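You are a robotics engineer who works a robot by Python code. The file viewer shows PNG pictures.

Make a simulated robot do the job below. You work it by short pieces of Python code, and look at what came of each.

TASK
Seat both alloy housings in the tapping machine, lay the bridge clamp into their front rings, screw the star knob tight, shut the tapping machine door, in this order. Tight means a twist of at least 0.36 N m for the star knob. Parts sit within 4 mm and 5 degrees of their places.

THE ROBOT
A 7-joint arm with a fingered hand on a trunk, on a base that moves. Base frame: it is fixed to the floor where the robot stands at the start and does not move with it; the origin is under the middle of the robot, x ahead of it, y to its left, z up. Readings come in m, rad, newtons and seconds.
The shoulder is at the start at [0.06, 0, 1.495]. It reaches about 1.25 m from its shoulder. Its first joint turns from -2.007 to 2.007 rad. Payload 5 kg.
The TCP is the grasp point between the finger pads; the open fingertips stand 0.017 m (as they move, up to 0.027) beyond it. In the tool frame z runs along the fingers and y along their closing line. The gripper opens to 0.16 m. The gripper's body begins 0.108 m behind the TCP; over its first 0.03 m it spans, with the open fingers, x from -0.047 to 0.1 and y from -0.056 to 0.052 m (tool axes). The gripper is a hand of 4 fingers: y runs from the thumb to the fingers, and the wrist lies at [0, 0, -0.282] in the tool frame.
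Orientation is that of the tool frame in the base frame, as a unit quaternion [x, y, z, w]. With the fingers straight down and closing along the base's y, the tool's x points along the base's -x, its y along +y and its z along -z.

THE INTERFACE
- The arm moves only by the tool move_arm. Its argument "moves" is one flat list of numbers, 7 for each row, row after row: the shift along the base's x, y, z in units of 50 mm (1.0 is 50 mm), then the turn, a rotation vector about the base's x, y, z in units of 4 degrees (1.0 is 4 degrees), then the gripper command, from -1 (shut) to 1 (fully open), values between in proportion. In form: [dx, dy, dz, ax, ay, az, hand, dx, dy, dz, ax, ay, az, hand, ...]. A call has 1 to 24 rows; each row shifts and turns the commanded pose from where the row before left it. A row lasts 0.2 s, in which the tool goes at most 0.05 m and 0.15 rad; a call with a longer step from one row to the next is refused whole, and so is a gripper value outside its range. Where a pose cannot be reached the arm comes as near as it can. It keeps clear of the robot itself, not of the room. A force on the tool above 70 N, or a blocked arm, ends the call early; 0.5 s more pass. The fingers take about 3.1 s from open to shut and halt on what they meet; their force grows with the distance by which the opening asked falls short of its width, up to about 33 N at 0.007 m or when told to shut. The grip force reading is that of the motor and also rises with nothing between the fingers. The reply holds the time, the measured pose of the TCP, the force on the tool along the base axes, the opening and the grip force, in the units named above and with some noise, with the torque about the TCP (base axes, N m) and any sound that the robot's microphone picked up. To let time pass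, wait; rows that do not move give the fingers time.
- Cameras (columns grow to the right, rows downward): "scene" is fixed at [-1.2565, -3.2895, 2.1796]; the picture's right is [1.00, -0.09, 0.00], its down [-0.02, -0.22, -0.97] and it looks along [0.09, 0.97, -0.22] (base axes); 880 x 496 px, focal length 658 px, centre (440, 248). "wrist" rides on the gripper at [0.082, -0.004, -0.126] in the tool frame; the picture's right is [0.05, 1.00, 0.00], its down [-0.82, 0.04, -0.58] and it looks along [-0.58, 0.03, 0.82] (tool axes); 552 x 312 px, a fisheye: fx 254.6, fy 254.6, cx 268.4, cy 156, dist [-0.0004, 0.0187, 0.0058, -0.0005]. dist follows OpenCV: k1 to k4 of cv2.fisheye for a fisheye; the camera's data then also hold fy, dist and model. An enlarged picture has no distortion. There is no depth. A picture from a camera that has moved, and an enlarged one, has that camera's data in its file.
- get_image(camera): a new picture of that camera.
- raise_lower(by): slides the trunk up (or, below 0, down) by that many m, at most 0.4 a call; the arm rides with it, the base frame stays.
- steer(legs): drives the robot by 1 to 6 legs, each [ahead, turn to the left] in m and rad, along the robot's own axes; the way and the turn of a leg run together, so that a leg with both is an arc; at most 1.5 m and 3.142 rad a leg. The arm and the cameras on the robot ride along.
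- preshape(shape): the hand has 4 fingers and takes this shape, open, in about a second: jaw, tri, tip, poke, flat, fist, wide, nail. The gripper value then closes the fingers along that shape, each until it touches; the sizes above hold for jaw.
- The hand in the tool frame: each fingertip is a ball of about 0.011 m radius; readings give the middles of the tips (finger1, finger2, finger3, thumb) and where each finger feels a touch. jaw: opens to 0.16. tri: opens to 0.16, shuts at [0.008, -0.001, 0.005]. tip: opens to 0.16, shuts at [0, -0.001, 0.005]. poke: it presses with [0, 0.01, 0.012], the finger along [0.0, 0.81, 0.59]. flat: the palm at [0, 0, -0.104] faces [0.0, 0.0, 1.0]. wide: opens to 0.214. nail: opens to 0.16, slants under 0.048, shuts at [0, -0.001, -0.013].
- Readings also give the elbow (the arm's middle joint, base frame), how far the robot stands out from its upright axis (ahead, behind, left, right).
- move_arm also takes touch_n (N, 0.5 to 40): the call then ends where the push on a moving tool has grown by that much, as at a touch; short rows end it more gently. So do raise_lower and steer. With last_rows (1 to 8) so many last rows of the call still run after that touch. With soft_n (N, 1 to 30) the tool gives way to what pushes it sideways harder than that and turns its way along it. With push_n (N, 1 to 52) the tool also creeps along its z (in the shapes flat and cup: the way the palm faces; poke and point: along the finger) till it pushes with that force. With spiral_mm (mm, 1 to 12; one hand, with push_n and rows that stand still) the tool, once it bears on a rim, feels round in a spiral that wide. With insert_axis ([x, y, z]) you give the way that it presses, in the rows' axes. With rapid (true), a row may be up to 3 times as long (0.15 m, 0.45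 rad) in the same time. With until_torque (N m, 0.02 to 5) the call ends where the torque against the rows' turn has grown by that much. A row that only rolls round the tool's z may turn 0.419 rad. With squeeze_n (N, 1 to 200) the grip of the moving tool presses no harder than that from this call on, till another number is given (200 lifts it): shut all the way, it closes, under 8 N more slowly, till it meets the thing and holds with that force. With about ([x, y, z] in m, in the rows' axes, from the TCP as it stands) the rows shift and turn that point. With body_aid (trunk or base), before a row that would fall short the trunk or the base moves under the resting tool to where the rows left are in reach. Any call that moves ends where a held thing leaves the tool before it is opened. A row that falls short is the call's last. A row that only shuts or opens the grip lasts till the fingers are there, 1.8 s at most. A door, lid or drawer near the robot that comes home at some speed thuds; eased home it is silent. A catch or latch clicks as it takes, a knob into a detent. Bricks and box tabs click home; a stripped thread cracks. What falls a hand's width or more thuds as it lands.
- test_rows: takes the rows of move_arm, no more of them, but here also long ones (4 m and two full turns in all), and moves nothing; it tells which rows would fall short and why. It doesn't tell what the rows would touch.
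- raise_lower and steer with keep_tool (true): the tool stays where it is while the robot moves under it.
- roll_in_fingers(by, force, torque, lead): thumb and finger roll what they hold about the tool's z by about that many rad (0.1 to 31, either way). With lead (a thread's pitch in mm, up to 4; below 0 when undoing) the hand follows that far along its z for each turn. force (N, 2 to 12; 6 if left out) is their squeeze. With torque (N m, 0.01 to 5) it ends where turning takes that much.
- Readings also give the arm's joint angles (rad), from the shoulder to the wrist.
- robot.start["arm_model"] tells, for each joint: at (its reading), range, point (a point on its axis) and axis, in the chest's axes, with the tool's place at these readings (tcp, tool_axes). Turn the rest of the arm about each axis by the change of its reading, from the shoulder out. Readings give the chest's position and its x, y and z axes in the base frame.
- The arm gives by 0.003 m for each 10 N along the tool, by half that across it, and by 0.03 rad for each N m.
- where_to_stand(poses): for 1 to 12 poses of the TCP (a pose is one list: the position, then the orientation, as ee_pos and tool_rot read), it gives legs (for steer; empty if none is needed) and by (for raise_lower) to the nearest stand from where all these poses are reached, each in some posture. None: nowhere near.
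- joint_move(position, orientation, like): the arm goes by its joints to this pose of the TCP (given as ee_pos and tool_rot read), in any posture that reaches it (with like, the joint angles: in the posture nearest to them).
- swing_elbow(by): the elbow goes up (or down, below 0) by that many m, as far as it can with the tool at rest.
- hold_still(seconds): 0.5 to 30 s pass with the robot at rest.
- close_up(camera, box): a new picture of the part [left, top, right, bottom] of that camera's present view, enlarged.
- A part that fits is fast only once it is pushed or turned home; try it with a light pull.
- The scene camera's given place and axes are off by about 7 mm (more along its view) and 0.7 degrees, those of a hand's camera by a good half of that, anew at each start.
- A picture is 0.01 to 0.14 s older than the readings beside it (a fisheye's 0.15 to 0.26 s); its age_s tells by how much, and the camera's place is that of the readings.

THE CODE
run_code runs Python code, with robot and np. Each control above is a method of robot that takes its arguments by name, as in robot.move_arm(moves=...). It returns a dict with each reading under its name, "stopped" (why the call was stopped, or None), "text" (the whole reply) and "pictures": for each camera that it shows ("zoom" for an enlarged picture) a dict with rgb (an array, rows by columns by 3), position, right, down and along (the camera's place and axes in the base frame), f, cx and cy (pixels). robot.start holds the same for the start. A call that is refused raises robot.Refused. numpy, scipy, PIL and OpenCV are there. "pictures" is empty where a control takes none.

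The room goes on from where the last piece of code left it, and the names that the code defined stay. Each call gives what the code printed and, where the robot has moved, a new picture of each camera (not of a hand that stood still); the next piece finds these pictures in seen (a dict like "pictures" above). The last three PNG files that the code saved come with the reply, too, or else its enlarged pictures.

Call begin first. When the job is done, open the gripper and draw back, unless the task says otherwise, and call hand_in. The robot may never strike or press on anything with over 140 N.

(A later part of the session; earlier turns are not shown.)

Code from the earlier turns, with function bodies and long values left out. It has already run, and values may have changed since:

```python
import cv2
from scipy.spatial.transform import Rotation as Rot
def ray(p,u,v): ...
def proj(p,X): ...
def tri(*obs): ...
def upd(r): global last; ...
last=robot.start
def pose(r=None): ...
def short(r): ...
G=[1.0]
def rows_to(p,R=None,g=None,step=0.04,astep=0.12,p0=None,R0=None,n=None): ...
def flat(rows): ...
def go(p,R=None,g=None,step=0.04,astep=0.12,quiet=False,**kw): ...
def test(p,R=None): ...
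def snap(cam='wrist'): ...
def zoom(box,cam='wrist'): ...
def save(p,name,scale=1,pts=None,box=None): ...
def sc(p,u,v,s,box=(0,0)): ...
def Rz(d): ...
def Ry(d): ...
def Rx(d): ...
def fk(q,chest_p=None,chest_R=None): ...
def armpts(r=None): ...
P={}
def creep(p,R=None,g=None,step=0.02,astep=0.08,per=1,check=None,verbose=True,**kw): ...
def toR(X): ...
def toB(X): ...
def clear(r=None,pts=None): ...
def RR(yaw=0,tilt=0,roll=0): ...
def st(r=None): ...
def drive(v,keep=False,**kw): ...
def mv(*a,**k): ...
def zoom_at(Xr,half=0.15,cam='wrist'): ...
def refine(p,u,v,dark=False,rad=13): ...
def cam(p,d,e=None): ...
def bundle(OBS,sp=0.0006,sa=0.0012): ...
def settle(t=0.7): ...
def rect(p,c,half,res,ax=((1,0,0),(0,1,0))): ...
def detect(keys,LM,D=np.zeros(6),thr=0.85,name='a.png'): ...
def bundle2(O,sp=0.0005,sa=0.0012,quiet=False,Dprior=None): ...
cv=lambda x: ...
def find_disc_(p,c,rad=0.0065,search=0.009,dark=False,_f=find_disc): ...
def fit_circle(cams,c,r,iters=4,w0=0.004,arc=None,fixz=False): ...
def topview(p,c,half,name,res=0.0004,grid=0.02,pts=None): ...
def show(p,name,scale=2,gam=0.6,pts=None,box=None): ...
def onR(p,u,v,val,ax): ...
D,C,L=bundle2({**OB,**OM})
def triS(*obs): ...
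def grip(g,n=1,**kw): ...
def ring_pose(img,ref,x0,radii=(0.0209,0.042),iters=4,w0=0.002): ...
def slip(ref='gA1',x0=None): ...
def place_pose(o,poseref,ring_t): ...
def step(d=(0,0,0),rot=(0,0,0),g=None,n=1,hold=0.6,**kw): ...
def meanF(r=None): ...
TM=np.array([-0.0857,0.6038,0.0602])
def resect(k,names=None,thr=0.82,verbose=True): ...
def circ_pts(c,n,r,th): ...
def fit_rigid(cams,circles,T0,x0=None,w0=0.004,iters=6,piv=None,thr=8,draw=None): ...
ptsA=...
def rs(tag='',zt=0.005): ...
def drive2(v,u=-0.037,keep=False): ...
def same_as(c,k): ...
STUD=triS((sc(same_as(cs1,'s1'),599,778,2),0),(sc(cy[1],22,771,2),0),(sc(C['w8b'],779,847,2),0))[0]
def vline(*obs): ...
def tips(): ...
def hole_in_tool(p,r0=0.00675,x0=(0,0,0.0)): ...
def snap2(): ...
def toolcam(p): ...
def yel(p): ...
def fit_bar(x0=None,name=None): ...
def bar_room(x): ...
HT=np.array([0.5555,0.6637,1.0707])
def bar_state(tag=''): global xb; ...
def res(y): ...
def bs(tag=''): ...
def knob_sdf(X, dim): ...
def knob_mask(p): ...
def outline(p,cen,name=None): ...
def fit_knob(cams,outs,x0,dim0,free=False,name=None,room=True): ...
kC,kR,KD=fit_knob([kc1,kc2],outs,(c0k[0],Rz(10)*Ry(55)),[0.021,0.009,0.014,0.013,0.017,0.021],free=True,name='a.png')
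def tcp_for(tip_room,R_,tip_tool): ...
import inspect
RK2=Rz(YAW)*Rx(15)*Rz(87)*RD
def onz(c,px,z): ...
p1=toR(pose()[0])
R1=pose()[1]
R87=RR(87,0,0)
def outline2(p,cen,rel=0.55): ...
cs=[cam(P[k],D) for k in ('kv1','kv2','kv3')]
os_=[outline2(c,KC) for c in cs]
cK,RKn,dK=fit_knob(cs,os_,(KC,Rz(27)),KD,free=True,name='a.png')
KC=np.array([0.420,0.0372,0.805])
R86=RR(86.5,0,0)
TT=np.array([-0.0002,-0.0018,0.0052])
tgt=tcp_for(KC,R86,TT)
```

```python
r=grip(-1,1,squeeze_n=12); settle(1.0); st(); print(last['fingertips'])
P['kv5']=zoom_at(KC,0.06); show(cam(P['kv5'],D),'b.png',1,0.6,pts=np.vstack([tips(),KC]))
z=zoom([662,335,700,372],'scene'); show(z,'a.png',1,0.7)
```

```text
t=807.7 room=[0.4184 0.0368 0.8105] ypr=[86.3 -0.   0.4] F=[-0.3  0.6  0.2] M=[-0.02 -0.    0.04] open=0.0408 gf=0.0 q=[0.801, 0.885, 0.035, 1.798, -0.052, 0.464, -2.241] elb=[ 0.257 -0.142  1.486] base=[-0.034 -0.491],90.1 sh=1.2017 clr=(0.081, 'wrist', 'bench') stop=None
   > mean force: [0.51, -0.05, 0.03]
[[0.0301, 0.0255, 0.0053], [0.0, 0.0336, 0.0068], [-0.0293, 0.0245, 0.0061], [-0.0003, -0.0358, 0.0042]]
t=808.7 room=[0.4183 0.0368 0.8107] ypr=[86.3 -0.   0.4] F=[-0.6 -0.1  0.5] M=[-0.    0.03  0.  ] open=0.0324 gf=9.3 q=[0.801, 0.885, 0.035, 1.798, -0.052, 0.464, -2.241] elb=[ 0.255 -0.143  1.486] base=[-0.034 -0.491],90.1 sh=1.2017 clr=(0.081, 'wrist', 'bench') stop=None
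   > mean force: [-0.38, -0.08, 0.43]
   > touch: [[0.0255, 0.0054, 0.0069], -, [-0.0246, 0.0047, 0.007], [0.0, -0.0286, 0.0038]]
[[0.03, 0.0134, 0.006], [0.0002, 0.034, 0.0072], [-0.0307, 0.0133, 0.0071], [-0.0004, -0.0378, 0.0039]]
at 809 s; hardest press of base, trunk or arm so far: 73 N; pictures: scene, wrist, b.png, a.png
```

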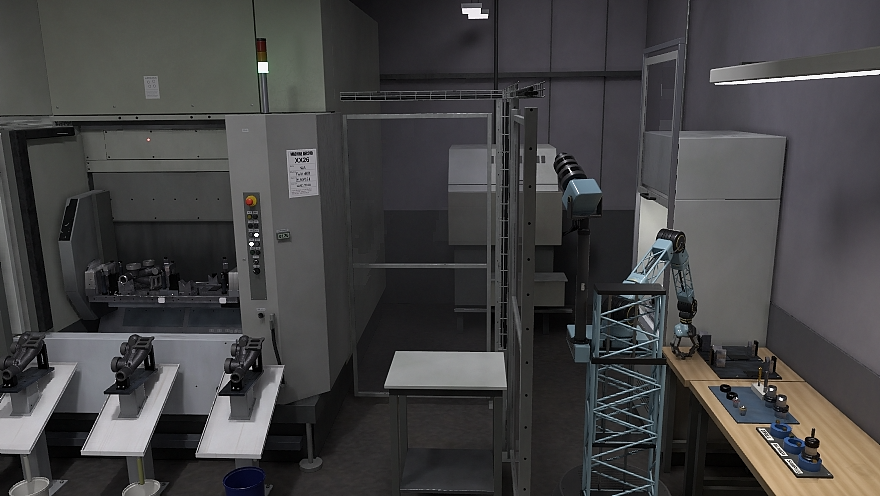

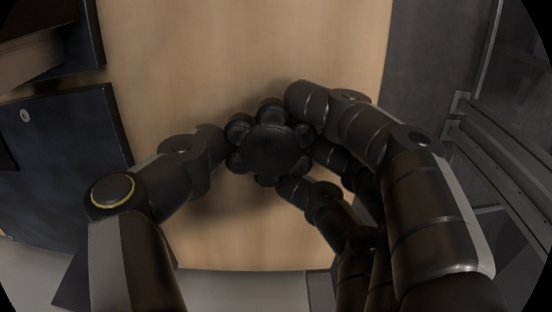

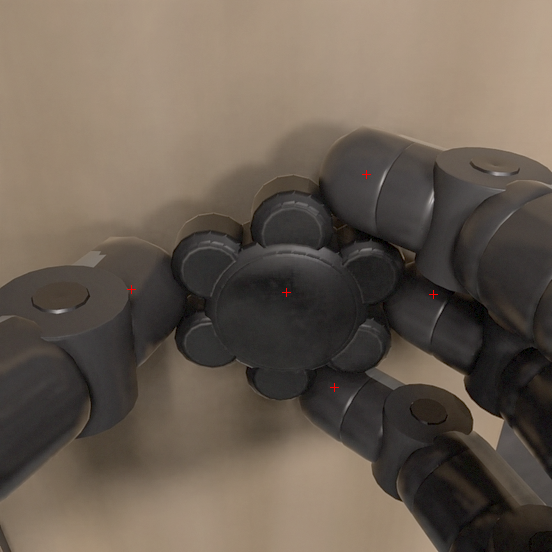

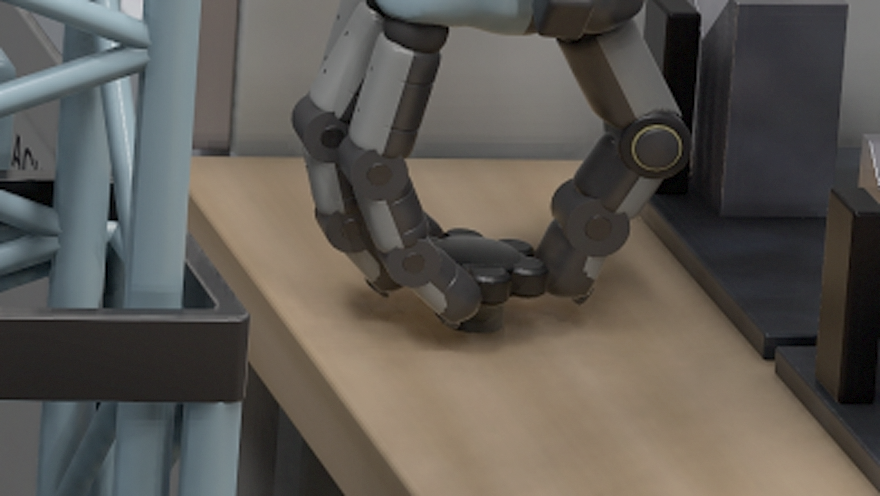

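```python
settle(1.5); st(); print(last['fingertips'])
p0=toR(pose()[0])
r=mv(p0+[0,0,0.03],R86,step=0.006,minc=0.0); settle(1.0); st(); print(last['fingertips'])
P['kv6']=zoom_at(KC+[0,0,0.03],0.045); show(P['kv6'],'b.png',2,0.5)
z=zoom([668,335,698,360],'scene'); show(z,'a.png',1,0.7)
```

```text
t=810.2 room=[0.4184 0.0368 0.8104] ypr=[86.3 -0.   0.4] F=[-0.  -0.5 -0.5] M=[-0.01 -0.01 -0.01] open=0.0322 gf=12.0 q=[0.801, 0.885, 0.035, 1.798, -0.052, 0.464, -2.243] elb=[ 0.256 -0.143  1.488] base=[-0.034 -0.491],90.1 sh=1.2017 clr=(0.081, 'wrist', 'bench') stop=None
   > mean force: [-0.17, 0.04, 0.08]
   > touch: [[0.0252, 0.0058, 0.0055], [-0.001, 0.024, 0.006], [-0.0256, 0.0059, 0.006], [-0.0001, -0.0259, 0.0047]]
[[0.0292, 0.0143, 0.0073], [0.0002, 0.0313, 0.0063], [-0.0303, 0.0136, 0.0062], [0.0005, -0.0352, 0.0046]]
t=812.3 room=[0.4195 0.0369 0.8396] ypr=[86.4 -0.  -0.2] F=[-0.7  0.1 -0.9] M=[-0.01 -0.03  0.01] open=0.0322 gf=11.9 q=[0.799, 0.833, 0.035, 1.815, -0.059, 0.492, -2.234] elb=[ 0.248 -0.15   1.508] base=[-0.034 -0.491],90.1 sh=1.2017 clr=(0.09, 'wrist', 'railR') stop=None
   > touch: [[0.0247, 0.0058, 0.0059], [-0.0007, 0.0242, 0.0059], [-0.0257, 0.0063, 0.0065], [0.0001, -0.0262, 0.004]]
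t=813.3 room=[0.4195 0.0368 0.8396] ypr=[86.4 -0.1 -0.1] F=[-0.6  0.5 -0.2] M=[-0.04 -0.01 -0.01] open=0.0322 gf=11.7 q=[0.799, 0.833, 0.035, 1.815, -0.059, 0.492, -2.234] elb=[ 0.249 -0.152  1.506] base=[-0.034 -0.491],90.1 sh=1.2017 clr=(0.09, 'wrist', 'railR') stop=None
   > mean force: [-0.07, 0.04, -0.78]
   > touch: [[0.0247, 0.0057, 0.0057], [-0.0008, 0.0241, 0.0059], [-0.0258, 0.0067, 0.0056], [0.0, -0.0256, 0.0039]]
[[0.0292, 0.0143, 0.0073], [-0.0002, 0.0312, 0.0068], [-0.0303, 0.0136, 0.0062], [0.0005, -0.0352, 0.0046]]
at 813 s; hardest press of base, trunk or arm so far: 73 N; pictures: scene, wrist, b.png, a.png
```

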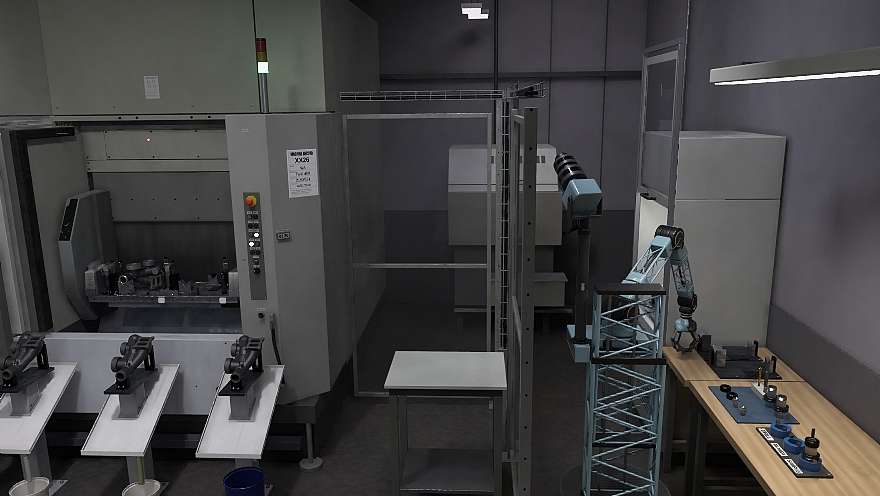

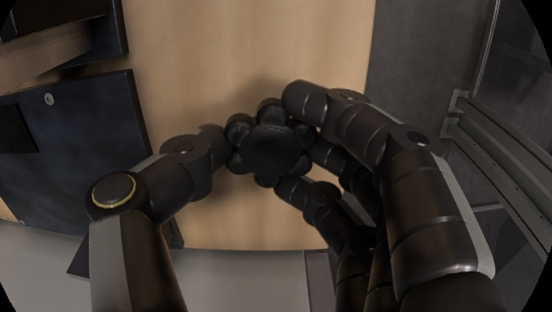

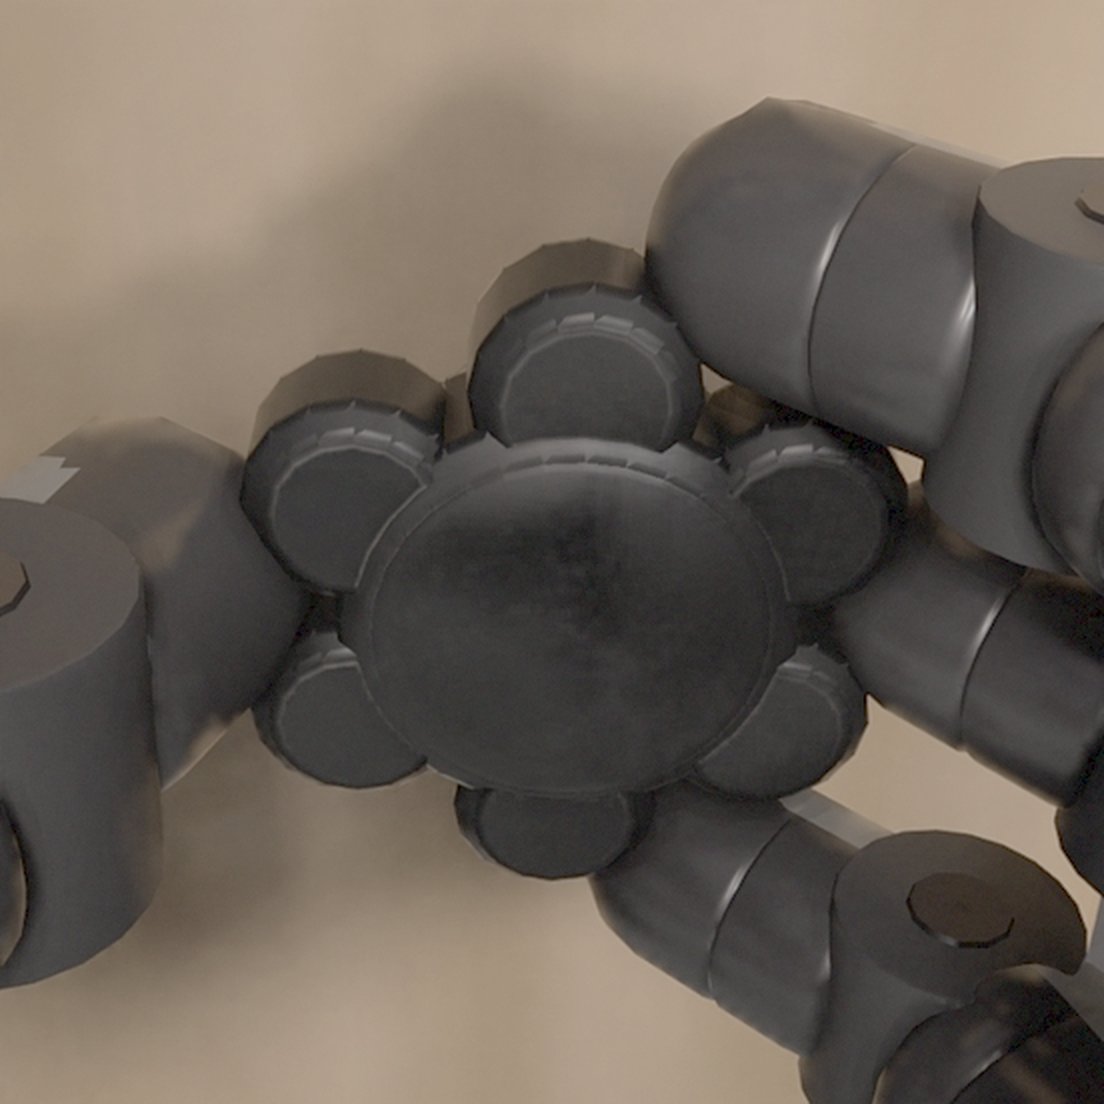

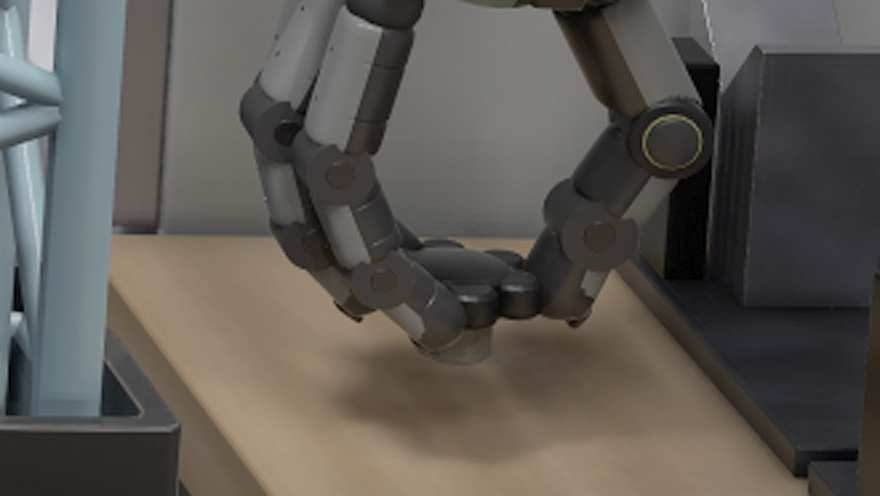

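```python
KD2=np.array([0.0202,0.0086,0.0126,0.012,0.0176,0.0085])
man=np.array([(587,239),(540,246),(502,271),(480,305),(636,250),(360,350),(317,356),(280,377),(258,405),(403,358),(442,382),(241,490),(255,725),(275,758),(315,780),(360,787),(400,778),(425,765),(457,815),(470,848),(505,870),(550,879),(590,873),(866,715),(852,750),(820,780),(780,795),(907,500),(900,540)])/2.0
def toolcamz(pz,pw):
    # enlarged picture expressed in the tool frame, by way of a plain picture taken at the same pose
    t=toolcam(pw); c=cam(pw,D)
    Rt=np.c_[t['right'],t['down'],t['along']]@np.c_[c['right'],c['down'],c['along']].T
    z=cam(pz,D); q=dict(z); q.update(position=t['position'],right=Rt@z['right'],down=Rt@z['down'],along=Rt@z['along']); return q
pw=snap(); print(pw['along'],P['kv6']['along'],P['kv6']['cx'],P['kv6']['cy'],P['kv6']['f'])
tz=toolcamz(P['kv6'],pw)
Rk0=Rot.from_euler('x',180,degrees=True)
cT,RT,_=fit_knob([tz],[man],(np.array([0,-0.002,0.0055]),Rk0),KD2,room=False,name='a.png')
c4=cam(P['kv4'],D); o4=outline2(c4,KC)
t4=toolcam(P['kv4'])
fit_knob([t4],[o4],(np.array([0,-0.002,0.0055]),Rk0),KD2,room=False,name='b.png');
```

```text
[ 0.0999  0.5694 -0.816 ] [ 0.0999  0.5694 -0.816 ] 277.4 326.6 886.0
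centre [ 0.0004 -0.0014  0.0036] axis [ 0.0077  0.0265 -0.9996] lobe dir [1.     0.0061 0.0079] dim [0.0202 0.0086 0.0126 0.012  0.0176 0.0085] med 5e-05
centre [ 0.0003 -0.0019  0.0041] axis [-0.0074  0.012  -0.9999] lobe dir [ 1.      0.0037 -0.0073] dim [0.0202 0.0086 0.0126 0.012  0.0176 0.0085] med 9e-05
at 813 s; hardest press of base, trunk or arm so far: 73 N; pictures: a.png, b.png
```

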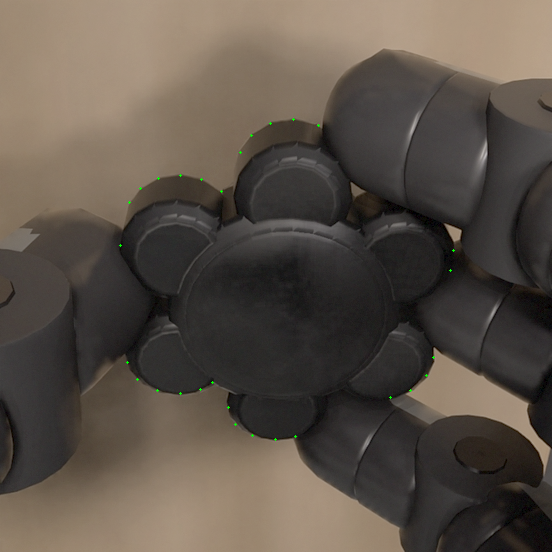

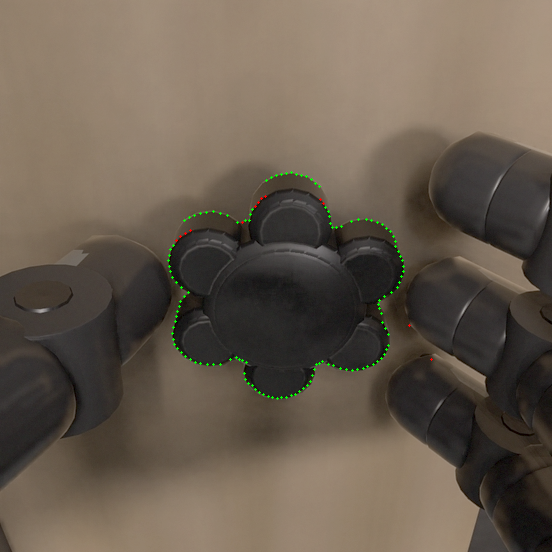

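```python
show(P['c4'],'a.png',2,0.6); show(P['cz'],'b.png',1,0.6); show(P['z1'],'c.png',2,0.6)
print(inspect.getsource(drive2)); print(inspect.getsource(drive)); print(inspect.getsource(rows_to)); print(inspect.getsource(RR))
print(STUD, HT)
print(type(ptsA), type(TM), TM)
```

```text
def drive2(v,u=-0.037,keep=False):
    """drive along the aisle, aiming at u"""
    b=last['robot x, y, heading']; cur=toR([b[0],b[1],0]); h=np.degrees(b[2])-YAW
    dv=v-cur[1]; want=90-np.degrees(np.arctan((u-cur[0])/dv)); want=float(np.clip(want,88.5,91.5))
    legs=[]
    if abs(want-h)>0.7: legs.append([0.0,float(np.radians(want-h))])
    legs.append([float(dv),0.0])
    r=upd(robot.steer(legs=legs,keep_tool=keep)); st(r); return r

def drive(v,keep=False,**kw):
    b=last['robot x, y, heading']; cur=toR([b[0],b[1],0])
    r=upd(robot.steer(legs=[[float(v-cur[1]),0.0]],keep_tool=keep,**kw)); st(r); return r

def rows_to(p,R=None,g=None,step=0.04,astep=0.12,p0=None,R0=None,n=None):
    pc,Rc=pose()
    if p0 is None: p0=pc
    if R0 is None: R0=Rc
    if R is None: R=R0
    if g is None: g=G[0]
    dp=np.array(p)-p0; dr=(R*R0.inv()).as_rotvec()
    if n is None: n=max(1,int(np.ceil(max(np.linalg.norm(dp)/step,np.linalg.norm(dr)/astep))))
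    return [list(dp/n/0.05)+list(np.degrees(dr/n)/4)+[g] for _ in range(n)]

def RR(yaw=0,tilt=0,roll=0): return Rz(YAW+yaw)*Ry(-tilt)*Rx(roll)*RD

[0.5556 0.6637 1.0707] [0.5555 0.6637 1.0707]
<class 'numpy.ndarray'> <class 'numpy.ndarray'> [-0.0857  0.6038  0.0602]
at 813 s; hardest press of base, trunk or arm so far: 73 N; pictures: a.png, b.png, c.png
```

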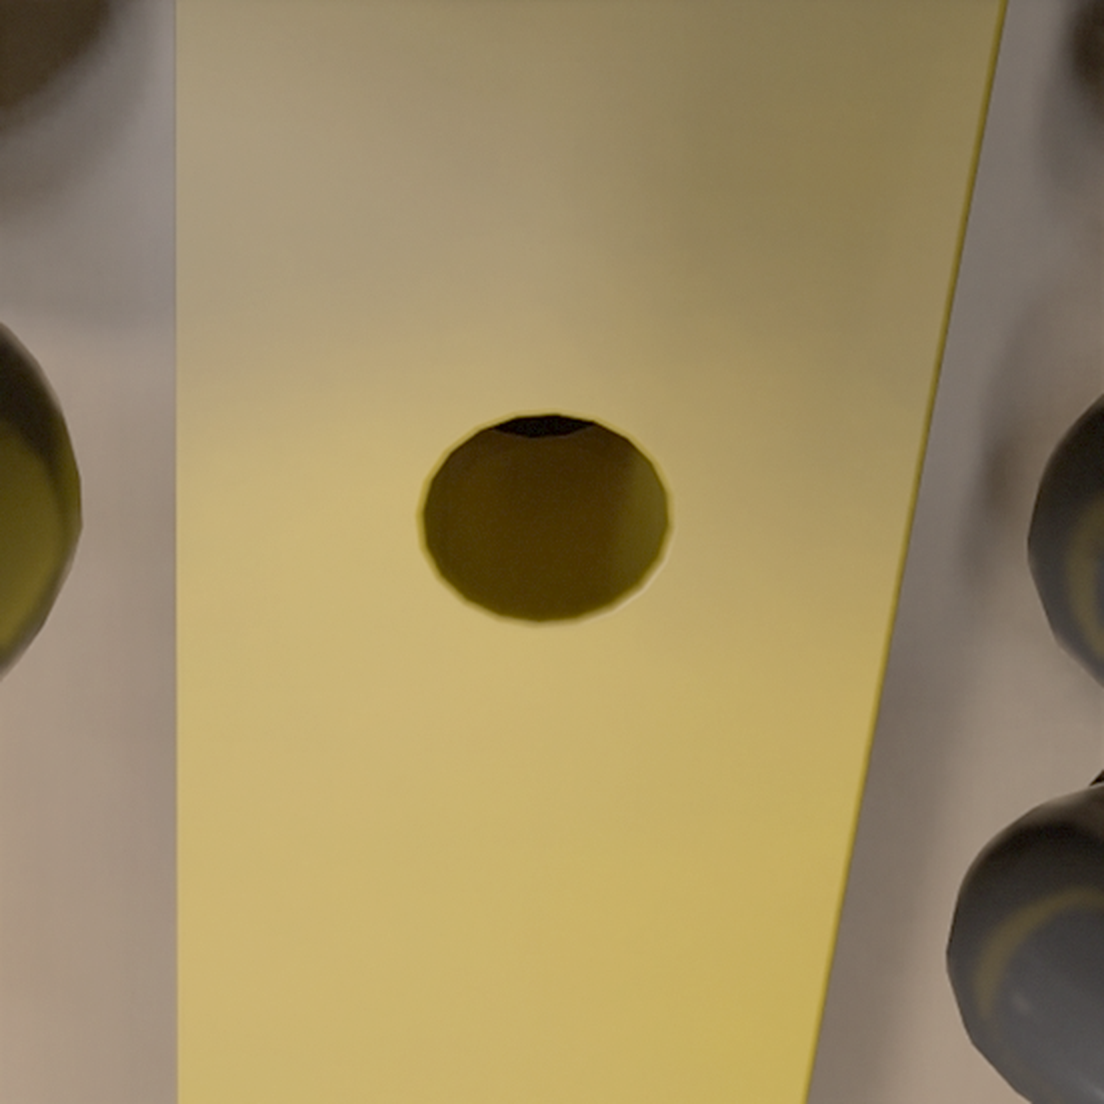

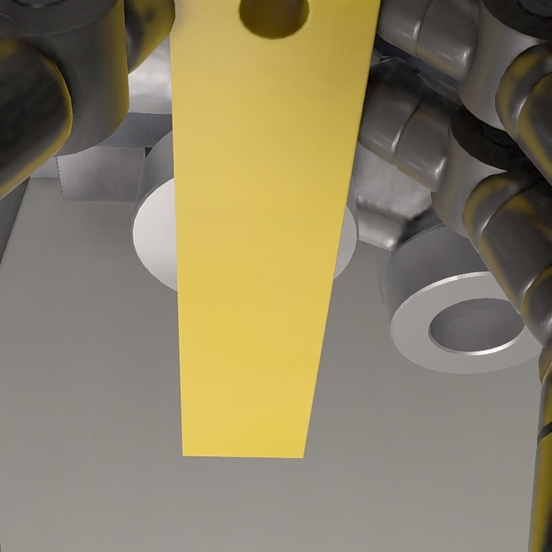

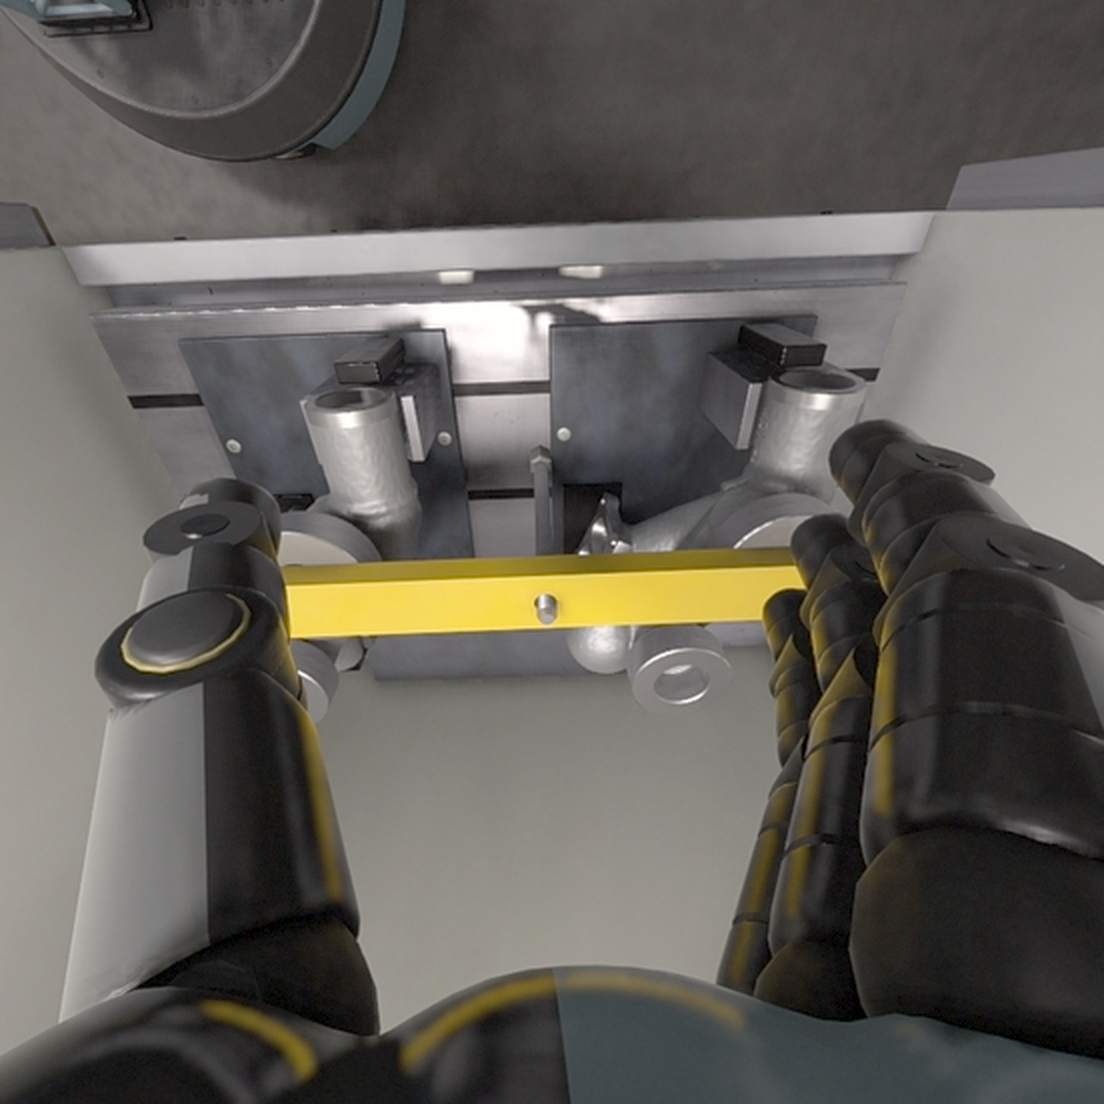

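```python
r=mv([0.41,0.0,0.98],R86)
if r: r=mv([0.40,-0.08,1.12],RR(40))
if r: r=mv([0.20,0.0,1.12],RR(20))
if r: r=mv([0.13,0.15,1.12],RR(20))
settle(); st()
```

```text
t=816.0 room=[ 0.4091 -0.0002  0.9803] ypr=[86.9  0.4 -0.3] F=[-0.5 -0.8 -1.1] M=[-0.01  0.01  0.04] open=0.0322 gf=11.9 q=[0.84, 0.567, 0.049, 1.911, -0.056, 0.665, -2.274] elb=[ 0.185 -0.224  1.601] base=[-0.034 -0.491],90.1 sh=1.2027 clr=(0.124, 'wrist', 'railR') stop=None
   > touch: [[0.0249, 0.0065, 0.006], [-0.0011, 0.0245, 0.0062], [-0.0263, 0.0058, 0.0057], [-0.0003, -0.0258, 0.0044]]
t=819.2 room=[ 0.403  -0.0809  1.1202] ypr=[39.8 -0.4  0. ] F=[-0.5  0.7 -1.3] M=[-0.04 -0.01  0.02] open=0.0325 gf=12.4 q=[0.775, 0.291, -0.145, 1.988, 0.054, 0.859, -1.642] elb=[ 0.093 -0.304  1.67 ] base=[-0.034 -0.491],90.1 sh=1.2028 clr=(0.206, 'wrist', 'railR') stop=None
   > touch: [[0.0249, 0.0057, 0.0062], [-0.0016, 0.0227, 0.0056], [-0.0262, 0.0061, 0.0057], [0.0, -0.0267, 0.0044]]
t=823.0 room=[ 0.1974 -0.0004  1.1191] ypr=[20.2  0.2  0. ] F=[0.1 0.3 0.1] M=[-0.01 -0.01 -0.01] open=0.0322 gf=12.7 q=[0.435, 0.169, -0.075, 2.157, 0.023, 0.819, -0.876] elb=[ 0.019 -0.318  1.69 ] base=[-0.034 -0.491],90.1 sh=1.2028 clr=(0.162, 'wrist', 'railR') stop=None
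   > touch: [[0.0243, 0.0065, 0.0061], [0.0009, 0.0233, 0.0052], [-0.0258, 0.0061, 0.0061], [-0.0001, -0.0256, 0.0036]]
t=825.2 room=[0.13   0.1501 1.1218] ypr=[20.2  0.2 -0.1] F=[0.1 0.5 0.5] M=[ 0.03  0.   -0.01] open=0.0322 gf=12.3 q=[0.274, 0.363, -0.01, 1.869, 0.009, 0.911, -0.642] elb=[ 0.019 -0.221  1.651] base=[-0.034 -0.491],90.1 sh=1.202 clr=(0.125, 'wrist', 'railR') stop=None
   > touch: [[0.0247, 0.0057, 0.006], [-0.0008, 0.0242, 0.0061], [-0.0261, 0.0063, 0.0063], [-0.0006, -0.026, 0.0047]]
t=825.9 room=[0.1301 0.15   1.1215] ypr=[20.2  0.2  0. ] F=[ 0.4 -0.6  0.2] M=[-0.    0.01 -0.01] open=0.0322 gf=12.0 q=[0.276, 0.363, -0.01, 1.871, 0.01, 0.909, -0.644] elb=[ 0.023 -0.222  1.654] base=[-0.034 -0.491],90.1 sh=1.2018 clr=(0.124, 'wrist', 'railR') stop=None
   > mean force: [-0.47, 0.02, -0.46]
   > touch: [[0.0251, 0.0061, 0.0066], [-0.0001, 0.0238, 0.006], [-0.0259, 0.0054, 0.006], [0.0004, -0.0265, 0.0039]]
at 826 s; hardest press of base, trunk or arm so far: 73 N; pictures: scene, wrist
```

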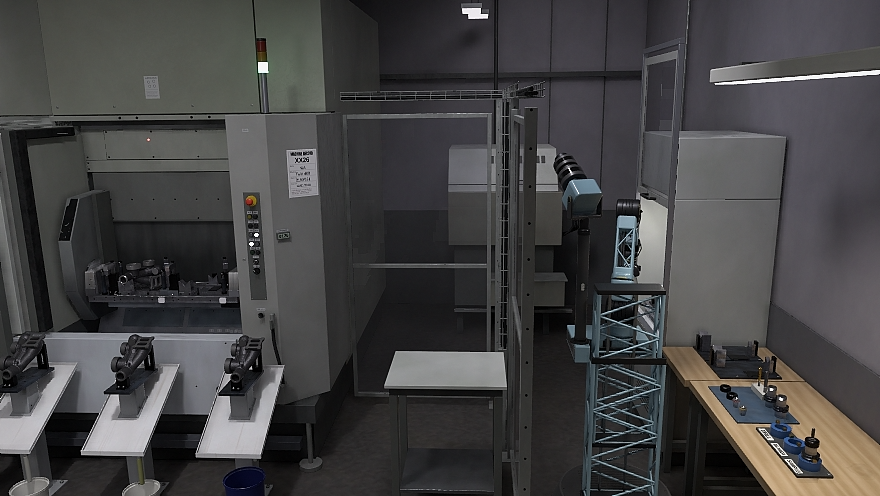

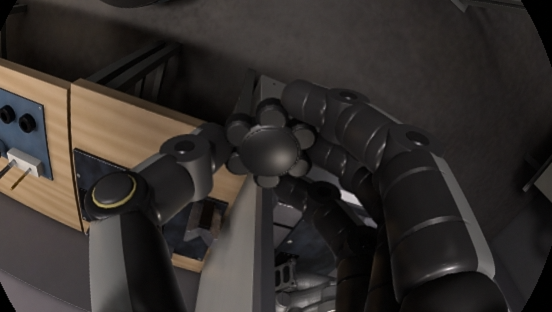

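```python
r=upd(robot.raise_lower(by=-0.2,keep_tool=True)); st(r)
if not r['stopped']:
    r=drive2(0.17)
settle(); st()
```

```text
t=829.4 room=[0.1307 0.1516 1.1227] ypr=[20.2  0.2  0. ] F=[-0.6 -0.5 -0.6] M=[ 0.   -0.02  0.02] open=0.0323 gf=11.9 q=[0.258, 0.218, -0.031, 1.611, 0.01, 1.311, -0.644] elb=[ 0.002 -0.285  1.481] base=[-0.034 -0.491],90.1 sh=1.0041 clr=(0.125, 'wrist', 'railR') stop=None
   > touch: [[0.0246, 0.0056, 0.006], [-0.0007, 0.0241, 0.0053], [-0.0255, 0.0062, 0.0058], [-0.0004, -0.0263, 0.004]]
t=833.2 room=[0.1393 0.8132 1.1224] ypr=[19.7  0.2  0.2] F=[-0.3 -0.6  0. ] M=[-0.01 -0.02 -0.02] open=0.0323 gf=12.3 q=[0.258, 0.22, -0.031, 1.613, 0.01, 1.311, -0.644] elb=[0.004 0.376 1.482] base=[-0.037  0.173],89.3 sh=1.0023 clr=(0.161, 'wrist', 'door') stop=None
   > touch: [[0.0253, 0.0055, 0.0061], [-0.0001, 0.0241, 0.0045], [-0.0261, 0.0055, 0.0058], [0.0001, -0.0255, 0.004]]
t=833.9 room=[0.1392 0.8128 1.1226] ypr=[19.7  0.2  0.2] F=[-0.7  0.3 -1.1] M=[-0.02 -0.01 -0.04] open=0.032 gf=12.1 q=[0.258, 0.22, -0.031, 1.613, 0.01, 1.311, -0.644] elb=[0.004 0.376 1.482] base=[-0.037  0.173],89.3 sh=1.0023 clr=(0.161, 'wrist', 'door') stop=None
   > mean force: [-0.22, -0.14, -0.55]
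   > touch: [[0.0259, 0.0059, 0.0056], [-0.0011, 0.024, 0.0052], [-0.0259, 0.0059, 0.0065], [-0.001, -0.0262, 0.0039]]
at 834 s; hardest press of base, trunk or arm so far: 73 N; pictures: scene, wrist
```

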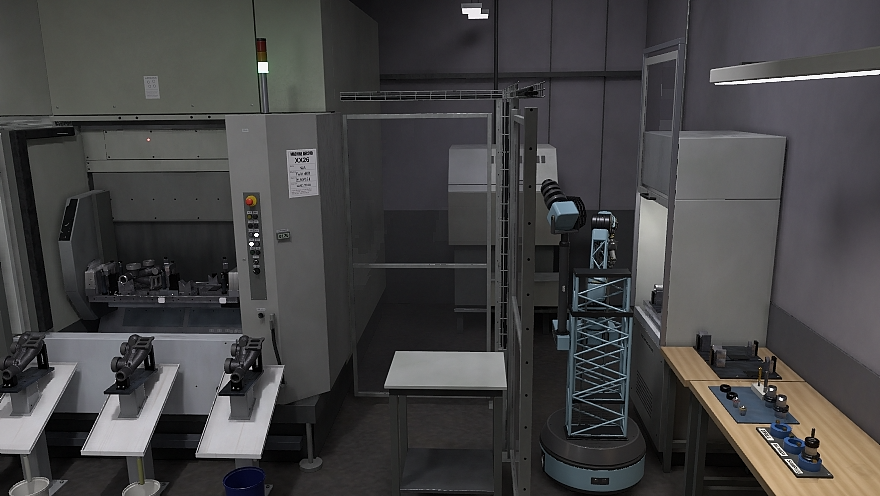

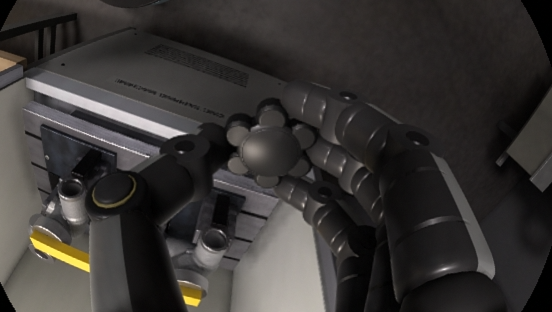

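```python
r=mv([0.28,0.72,1.125],RR(20))
if r: r=mv([0.47,0.664,1.125],RR(0))
if r: r=mv([0.585,0.664,1.125],RR(0),step=0.02)
settle(); st()
P['n1']=zoom_at(HT,0.03); show(cam(P['n1'],D),'a.png',2,0.7,pts=HT[None])
```

```text
t=836.9 room=[0.2802 0.7206 1.1247] ypr=[19.8 -0.1 -0.4] F=[ 0.7  0.5 -1.1] M=[0.02 0.   0.02] open=0.032 gf=12.4 q=[0.442, 0.171, -0.138, 1.674, 0.017, 1.3, -0.935] elb=[0.025 0.339 1.489] base=[-0.037  0.173],89.3 sh=1.0023 clr=(0.096, 'fore', 'door') stop=None
   > touch: [[0.0262, 0.0059, 0.0064], [0.0004, 0.0247, 0.0054], [-0.0256, 0.0054, 0.0058], [0.0, -0.0262, 0.0044]]
t=840.6 room=[0.4719 0.6623 1.1247] ypr=[ 0.3 -0.1  0.1] F=[-0.5 -0.9 -1.5] M=[ 0.02 -0.01 -0.02] open=0.0319 gf=11.8 q=[0.473, 0.374, -0.532, 1.445, 0.19, 1.372, -1.025] elb=[0.087 0.416 1.456] base=[-0.037  0.173],89.3 sh=1.0042 clr=(0.061, 'elbow', 'door') stop=None
   > touch: [[0.0254, 0.006, 0.0064], [-0.0012, 0.0245, 0.005], [-0.0266, 0.0063, 0.0057], [0.0006, -0.0262, 0.0038]]
t=844.3 room=[0.584  0.6657 1.1234] ypr=[-0.1  0.   0.1] F=[-0.3 -0.8 -0.4] M=[-0.02 -0.    0.  ] open=0.0319 gf=11.9 q=[0.475, 0.67, -0.901, 1.134, 0.51, 1.553, -1.272] elb=[0.149 0.508 1.376] base=[-0.037  0.173],89.3 sh=1.0027 clr=(0.092, 'wrist', 'spindle') stop=None
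   > touch: [[0.0256, 0.0057, 0.0064], [-0.0014, 0.0238, 0.0055], [-0.0266, 0.0061, 0.0058], [-0.0003, -0.0259, 0.0037]]
t=845.0 room=[0.584  0.6655 1.1234] ypr=[-0.1  0.   0.1] F=[-0.4  0.  -0.2] M=[0.   0.   0.02] open=0.0319 gf=11.7 q=[0.475, 0.67, -0.901, 1.134, 0.51, 1.552, -1.272] elb=[0.149 0.508 1.376] base=[-0.037  0.173],89.3 sh=1.0027 clr=(0.091, 'wrist', 'spindle') stop=None
   > mean force: [-0.14, 0.02, -0.49]
   > touch: [[0.0265, 0.0064, 0.0056], [-0.0005, 0.0245, 0.0057], [-0.025, 0.0053, 0.0055], [0.0004, -0.0259, 0.0043]]
at 845 s; hardest press of base, trunk or arm so far: 73 N; pictures: scene, wrist, a.png
```

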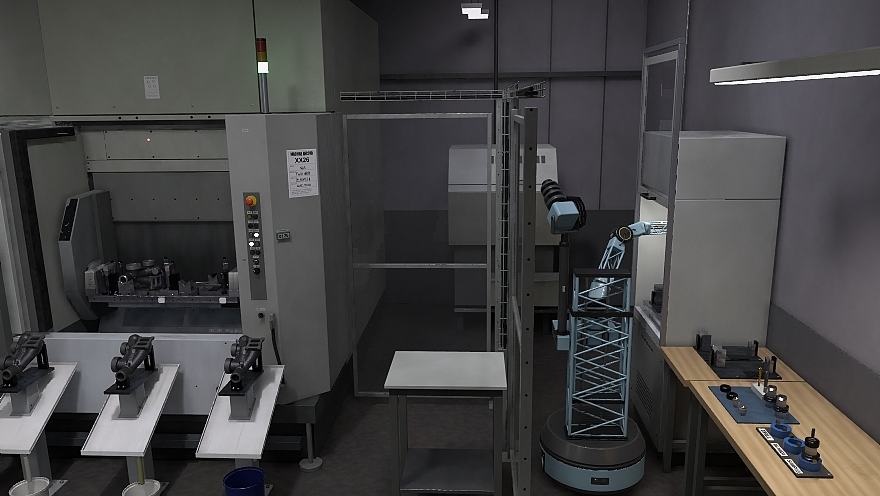

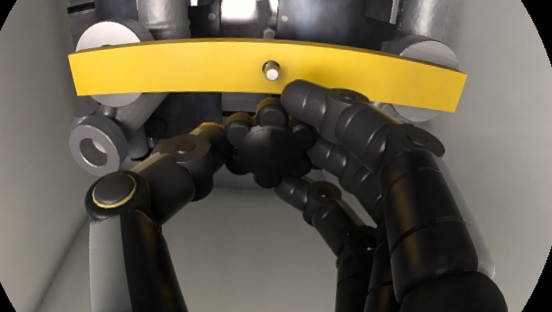

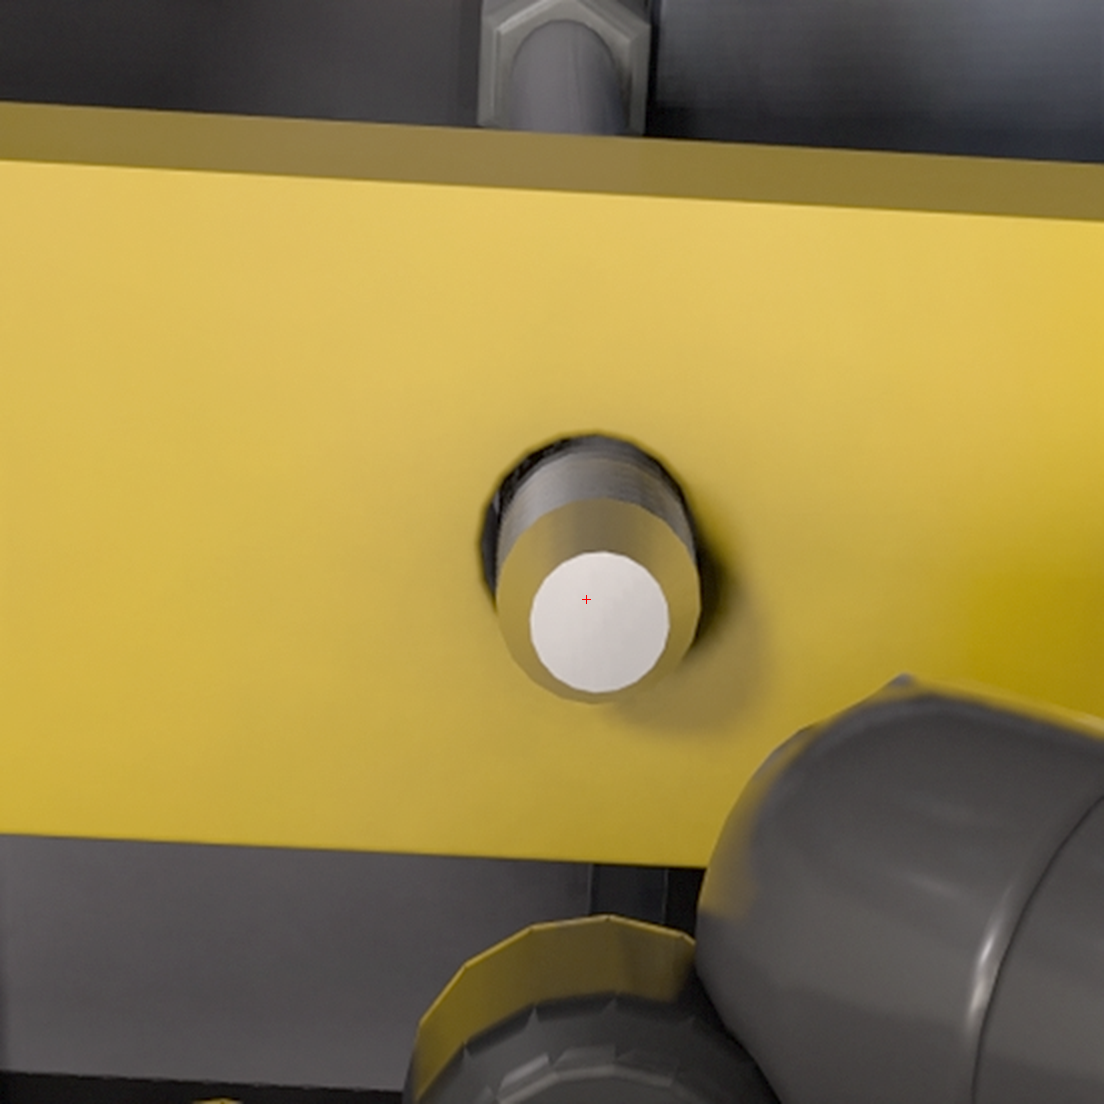

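```python
def tipc(p):
    # centre of the bright flat tip of the stud
    u,w=proj(p,toB(HT))[0]; a=p['rgb'].astype(int)
    m=((a.min(2)>0.75*a[int(w)-12:int(w)+12,int(u)-12:int(u)+12].min(2).max())).astype(np.uint8)
    n,lab,stt,cen=cv2.connectedComponentsWithStats(m); k=min(range(1,n),key=lambda i:np.hypot(*(cen[i]-[u,w]))+ (1e3 if stt[i,4]<300 else 0))
    return cen[k],stt[k,4]
r=mv([0.560,0.690,1.125],RR(80),step=0.01,astep=0.12); settle(); 
P['n2']=zoom_at(HT,0.03); show(cam(P['n2'],D),'a.png',1,0.7,pts=HT[None])
r=mv([0.5575,0.680,1.112],RR(80),step=0.005,touch_n=3); settle(); st()
P['n3']=zoom_at(HT,0.03); show(cam(P['n3'],D),'b.png',1,0.7,pts=HT[None])
for k in ('n1','n2','n3'):
    c=cam(P[k],D); t=tipc(c); print(k,t,onz(c,t[0],1.0707),onz(c,t[0],1.069))
```

```text
t=849.2 room=[0.5593 0.6897 1.1267] ypr=[79.9  0.3  0. ] F=[-0.1 -0.  -0.7] M=[-0.01  0.01  0.03] open=0.0319 gf=11.9 q=[0.464, 0.632, -0.803, 1.147, 0.436, 1.532, -2.583] elb=[0.135 0.502 1.39 ] base=[-0.037  0.173],89.3 sh=1.0029 clr=(0.085, 'elbow', 'door') stop=None
   > touch: [[0.0257, 0.0058, 0.0062], [0.0, 0.0232, 0.0044], [-0.0253, 0.0066, 0.0051], [0.0, -0.0261, 0.0038]]
t=851.7 room=[0.5597 0.6788 1.1103] ypr=[79.9 -0.1 -0.1] F=[ 1.6  1.4 -1.6] M=[-0.03  0.06  0.  ] open=0.0319 gf=11.9 q=[0.457, 0.614, -0.799, 1.21, 0.429, 1.482, -2.601] elb=[0.135 0.496 1.396] base=[-0.037  0.173],89.3 sh=1.0029 clr=(0.087, 'elbow', 'door') stop=None
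   > touch: [[0.025, 0.0064, 0.006], [-0.0001, 0.0239, 0.0047], [-0.0261, 0.006, 0.0074], [-0.0003, -0.0257, 0.0045]]
t=852.4 room=[0.5595 0.6787 1.1107] ypr=[79.9 -0.1 -0.1] F=[-0.8  0.2 -0.5] M=[0.03 0.   0.  ] open=0.0319 gf=11.8 q=[0.459, 0.614, -0.799, 1.208, 0.428, 1.484, -2.599] elb=[0.135 0.496 1.396] base=[-0.037  0.173],89.3 sh=1.0029 clr=(0.086, 'elbow', 'door') stop=None
   > mean force: [-0.07, -0.1, -0.5]
   > touch: [[0.0264, 0.0065, 0.0054], [-0.0001, 0.0241, 0.0052], [-0.0264, 0.0062, 0.0058], [0.0002, -0.0266, 0.0041]]
n1 (array([299.1106, 310.3677]), np.int32(3663)) [0.5567 0.6645 1.0707] [0.5572 0.6646 1.069 ]
n2 (array([360.0588, 193.8843]), np.int32(143813)) [0.5471 0.653  1.0707] [0.547  0.6534 1.069 ]
n3 (array([297.5536, 263.4803]), np.int32(5728)) [0.5549 0.6594 1.0707] [0.5549 0.6601 1.069 ]
at 852 s; hardest press of base, trunk or arm so far: 73 N; pictures: scene, wrist, a.png, b.png
```

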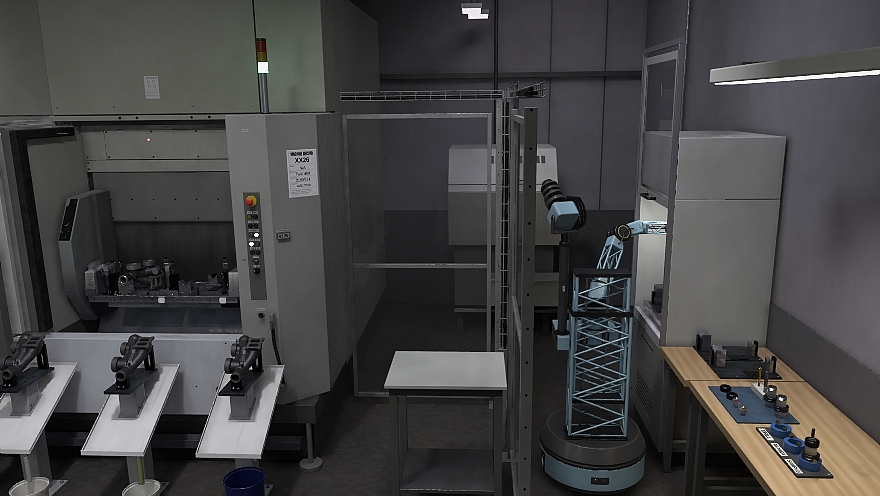

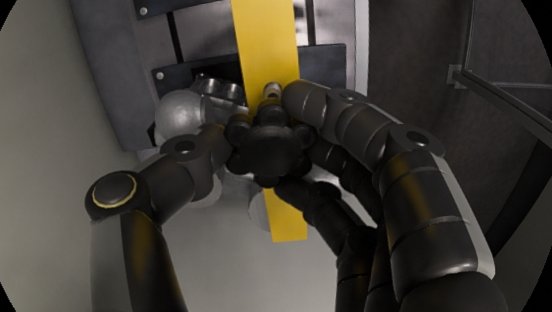

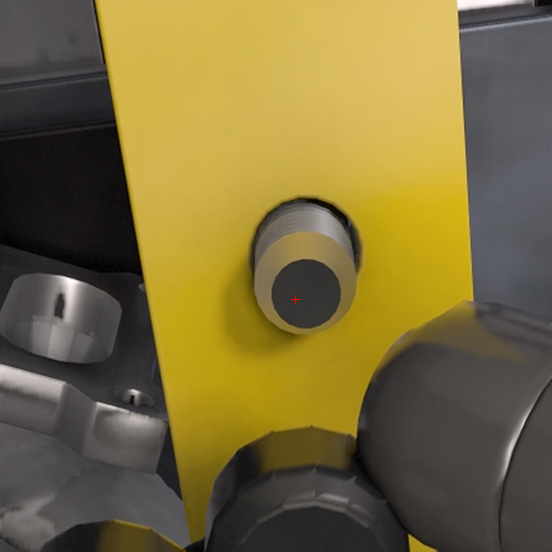

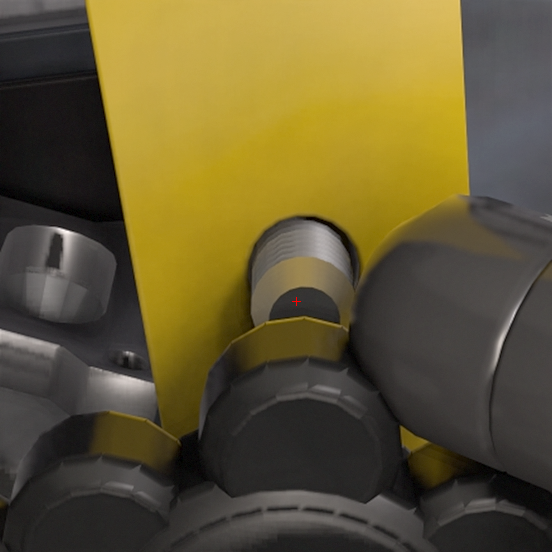

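```python
pk={'n1':(299.3,310.4),'n2':(306,293.5),'n3':(304.5,321.5)}
for k in pk:
    c=cam(P[k],D); print(k,onz(c,pk[k],1.0707),onz(c,pk[k],1.069))
pw=snap(); tz=toolcamz(P['n3'],pw)
o,d=ray(tz,*pk['n3']); 
for zt in (0.039,0.040,0.041,0.042): print(zt,o+d*(zt-o[2])/d[2])
P['kv7']=zoom([224,104,315,195]); show(P['kv7'],'a.png',2,0.5)
print(P['kv6']['cx'],P['kv6']['cy'],P['kv7']['cx'],P['kv7']['cy'],P['kv7']['f'])
```

```text
n1 [0.5567 0.6645 1.0707] [0.5572 0.6646 1.069 ]
n2 [0.5542 0.6631 1.0707] [0.5542 0.6637 1.069 ]
n3 [0.5549 0.6662 1.0707] [0.5549 0.6669 1.069 ]
0.039 [0.016  0.0001 0.039 ]
0.04 [0.0156 0.0002 0.04  ]
0.041 [0.0152 0.0002 0.041 ]
0.042 [0.0147 0.0003 0.042 ]
277.4 326.6 269.1 316.2 1506.8
at 852 s; hardest press of base, trunk or arm so far: 73 N; pictures: a.png
```

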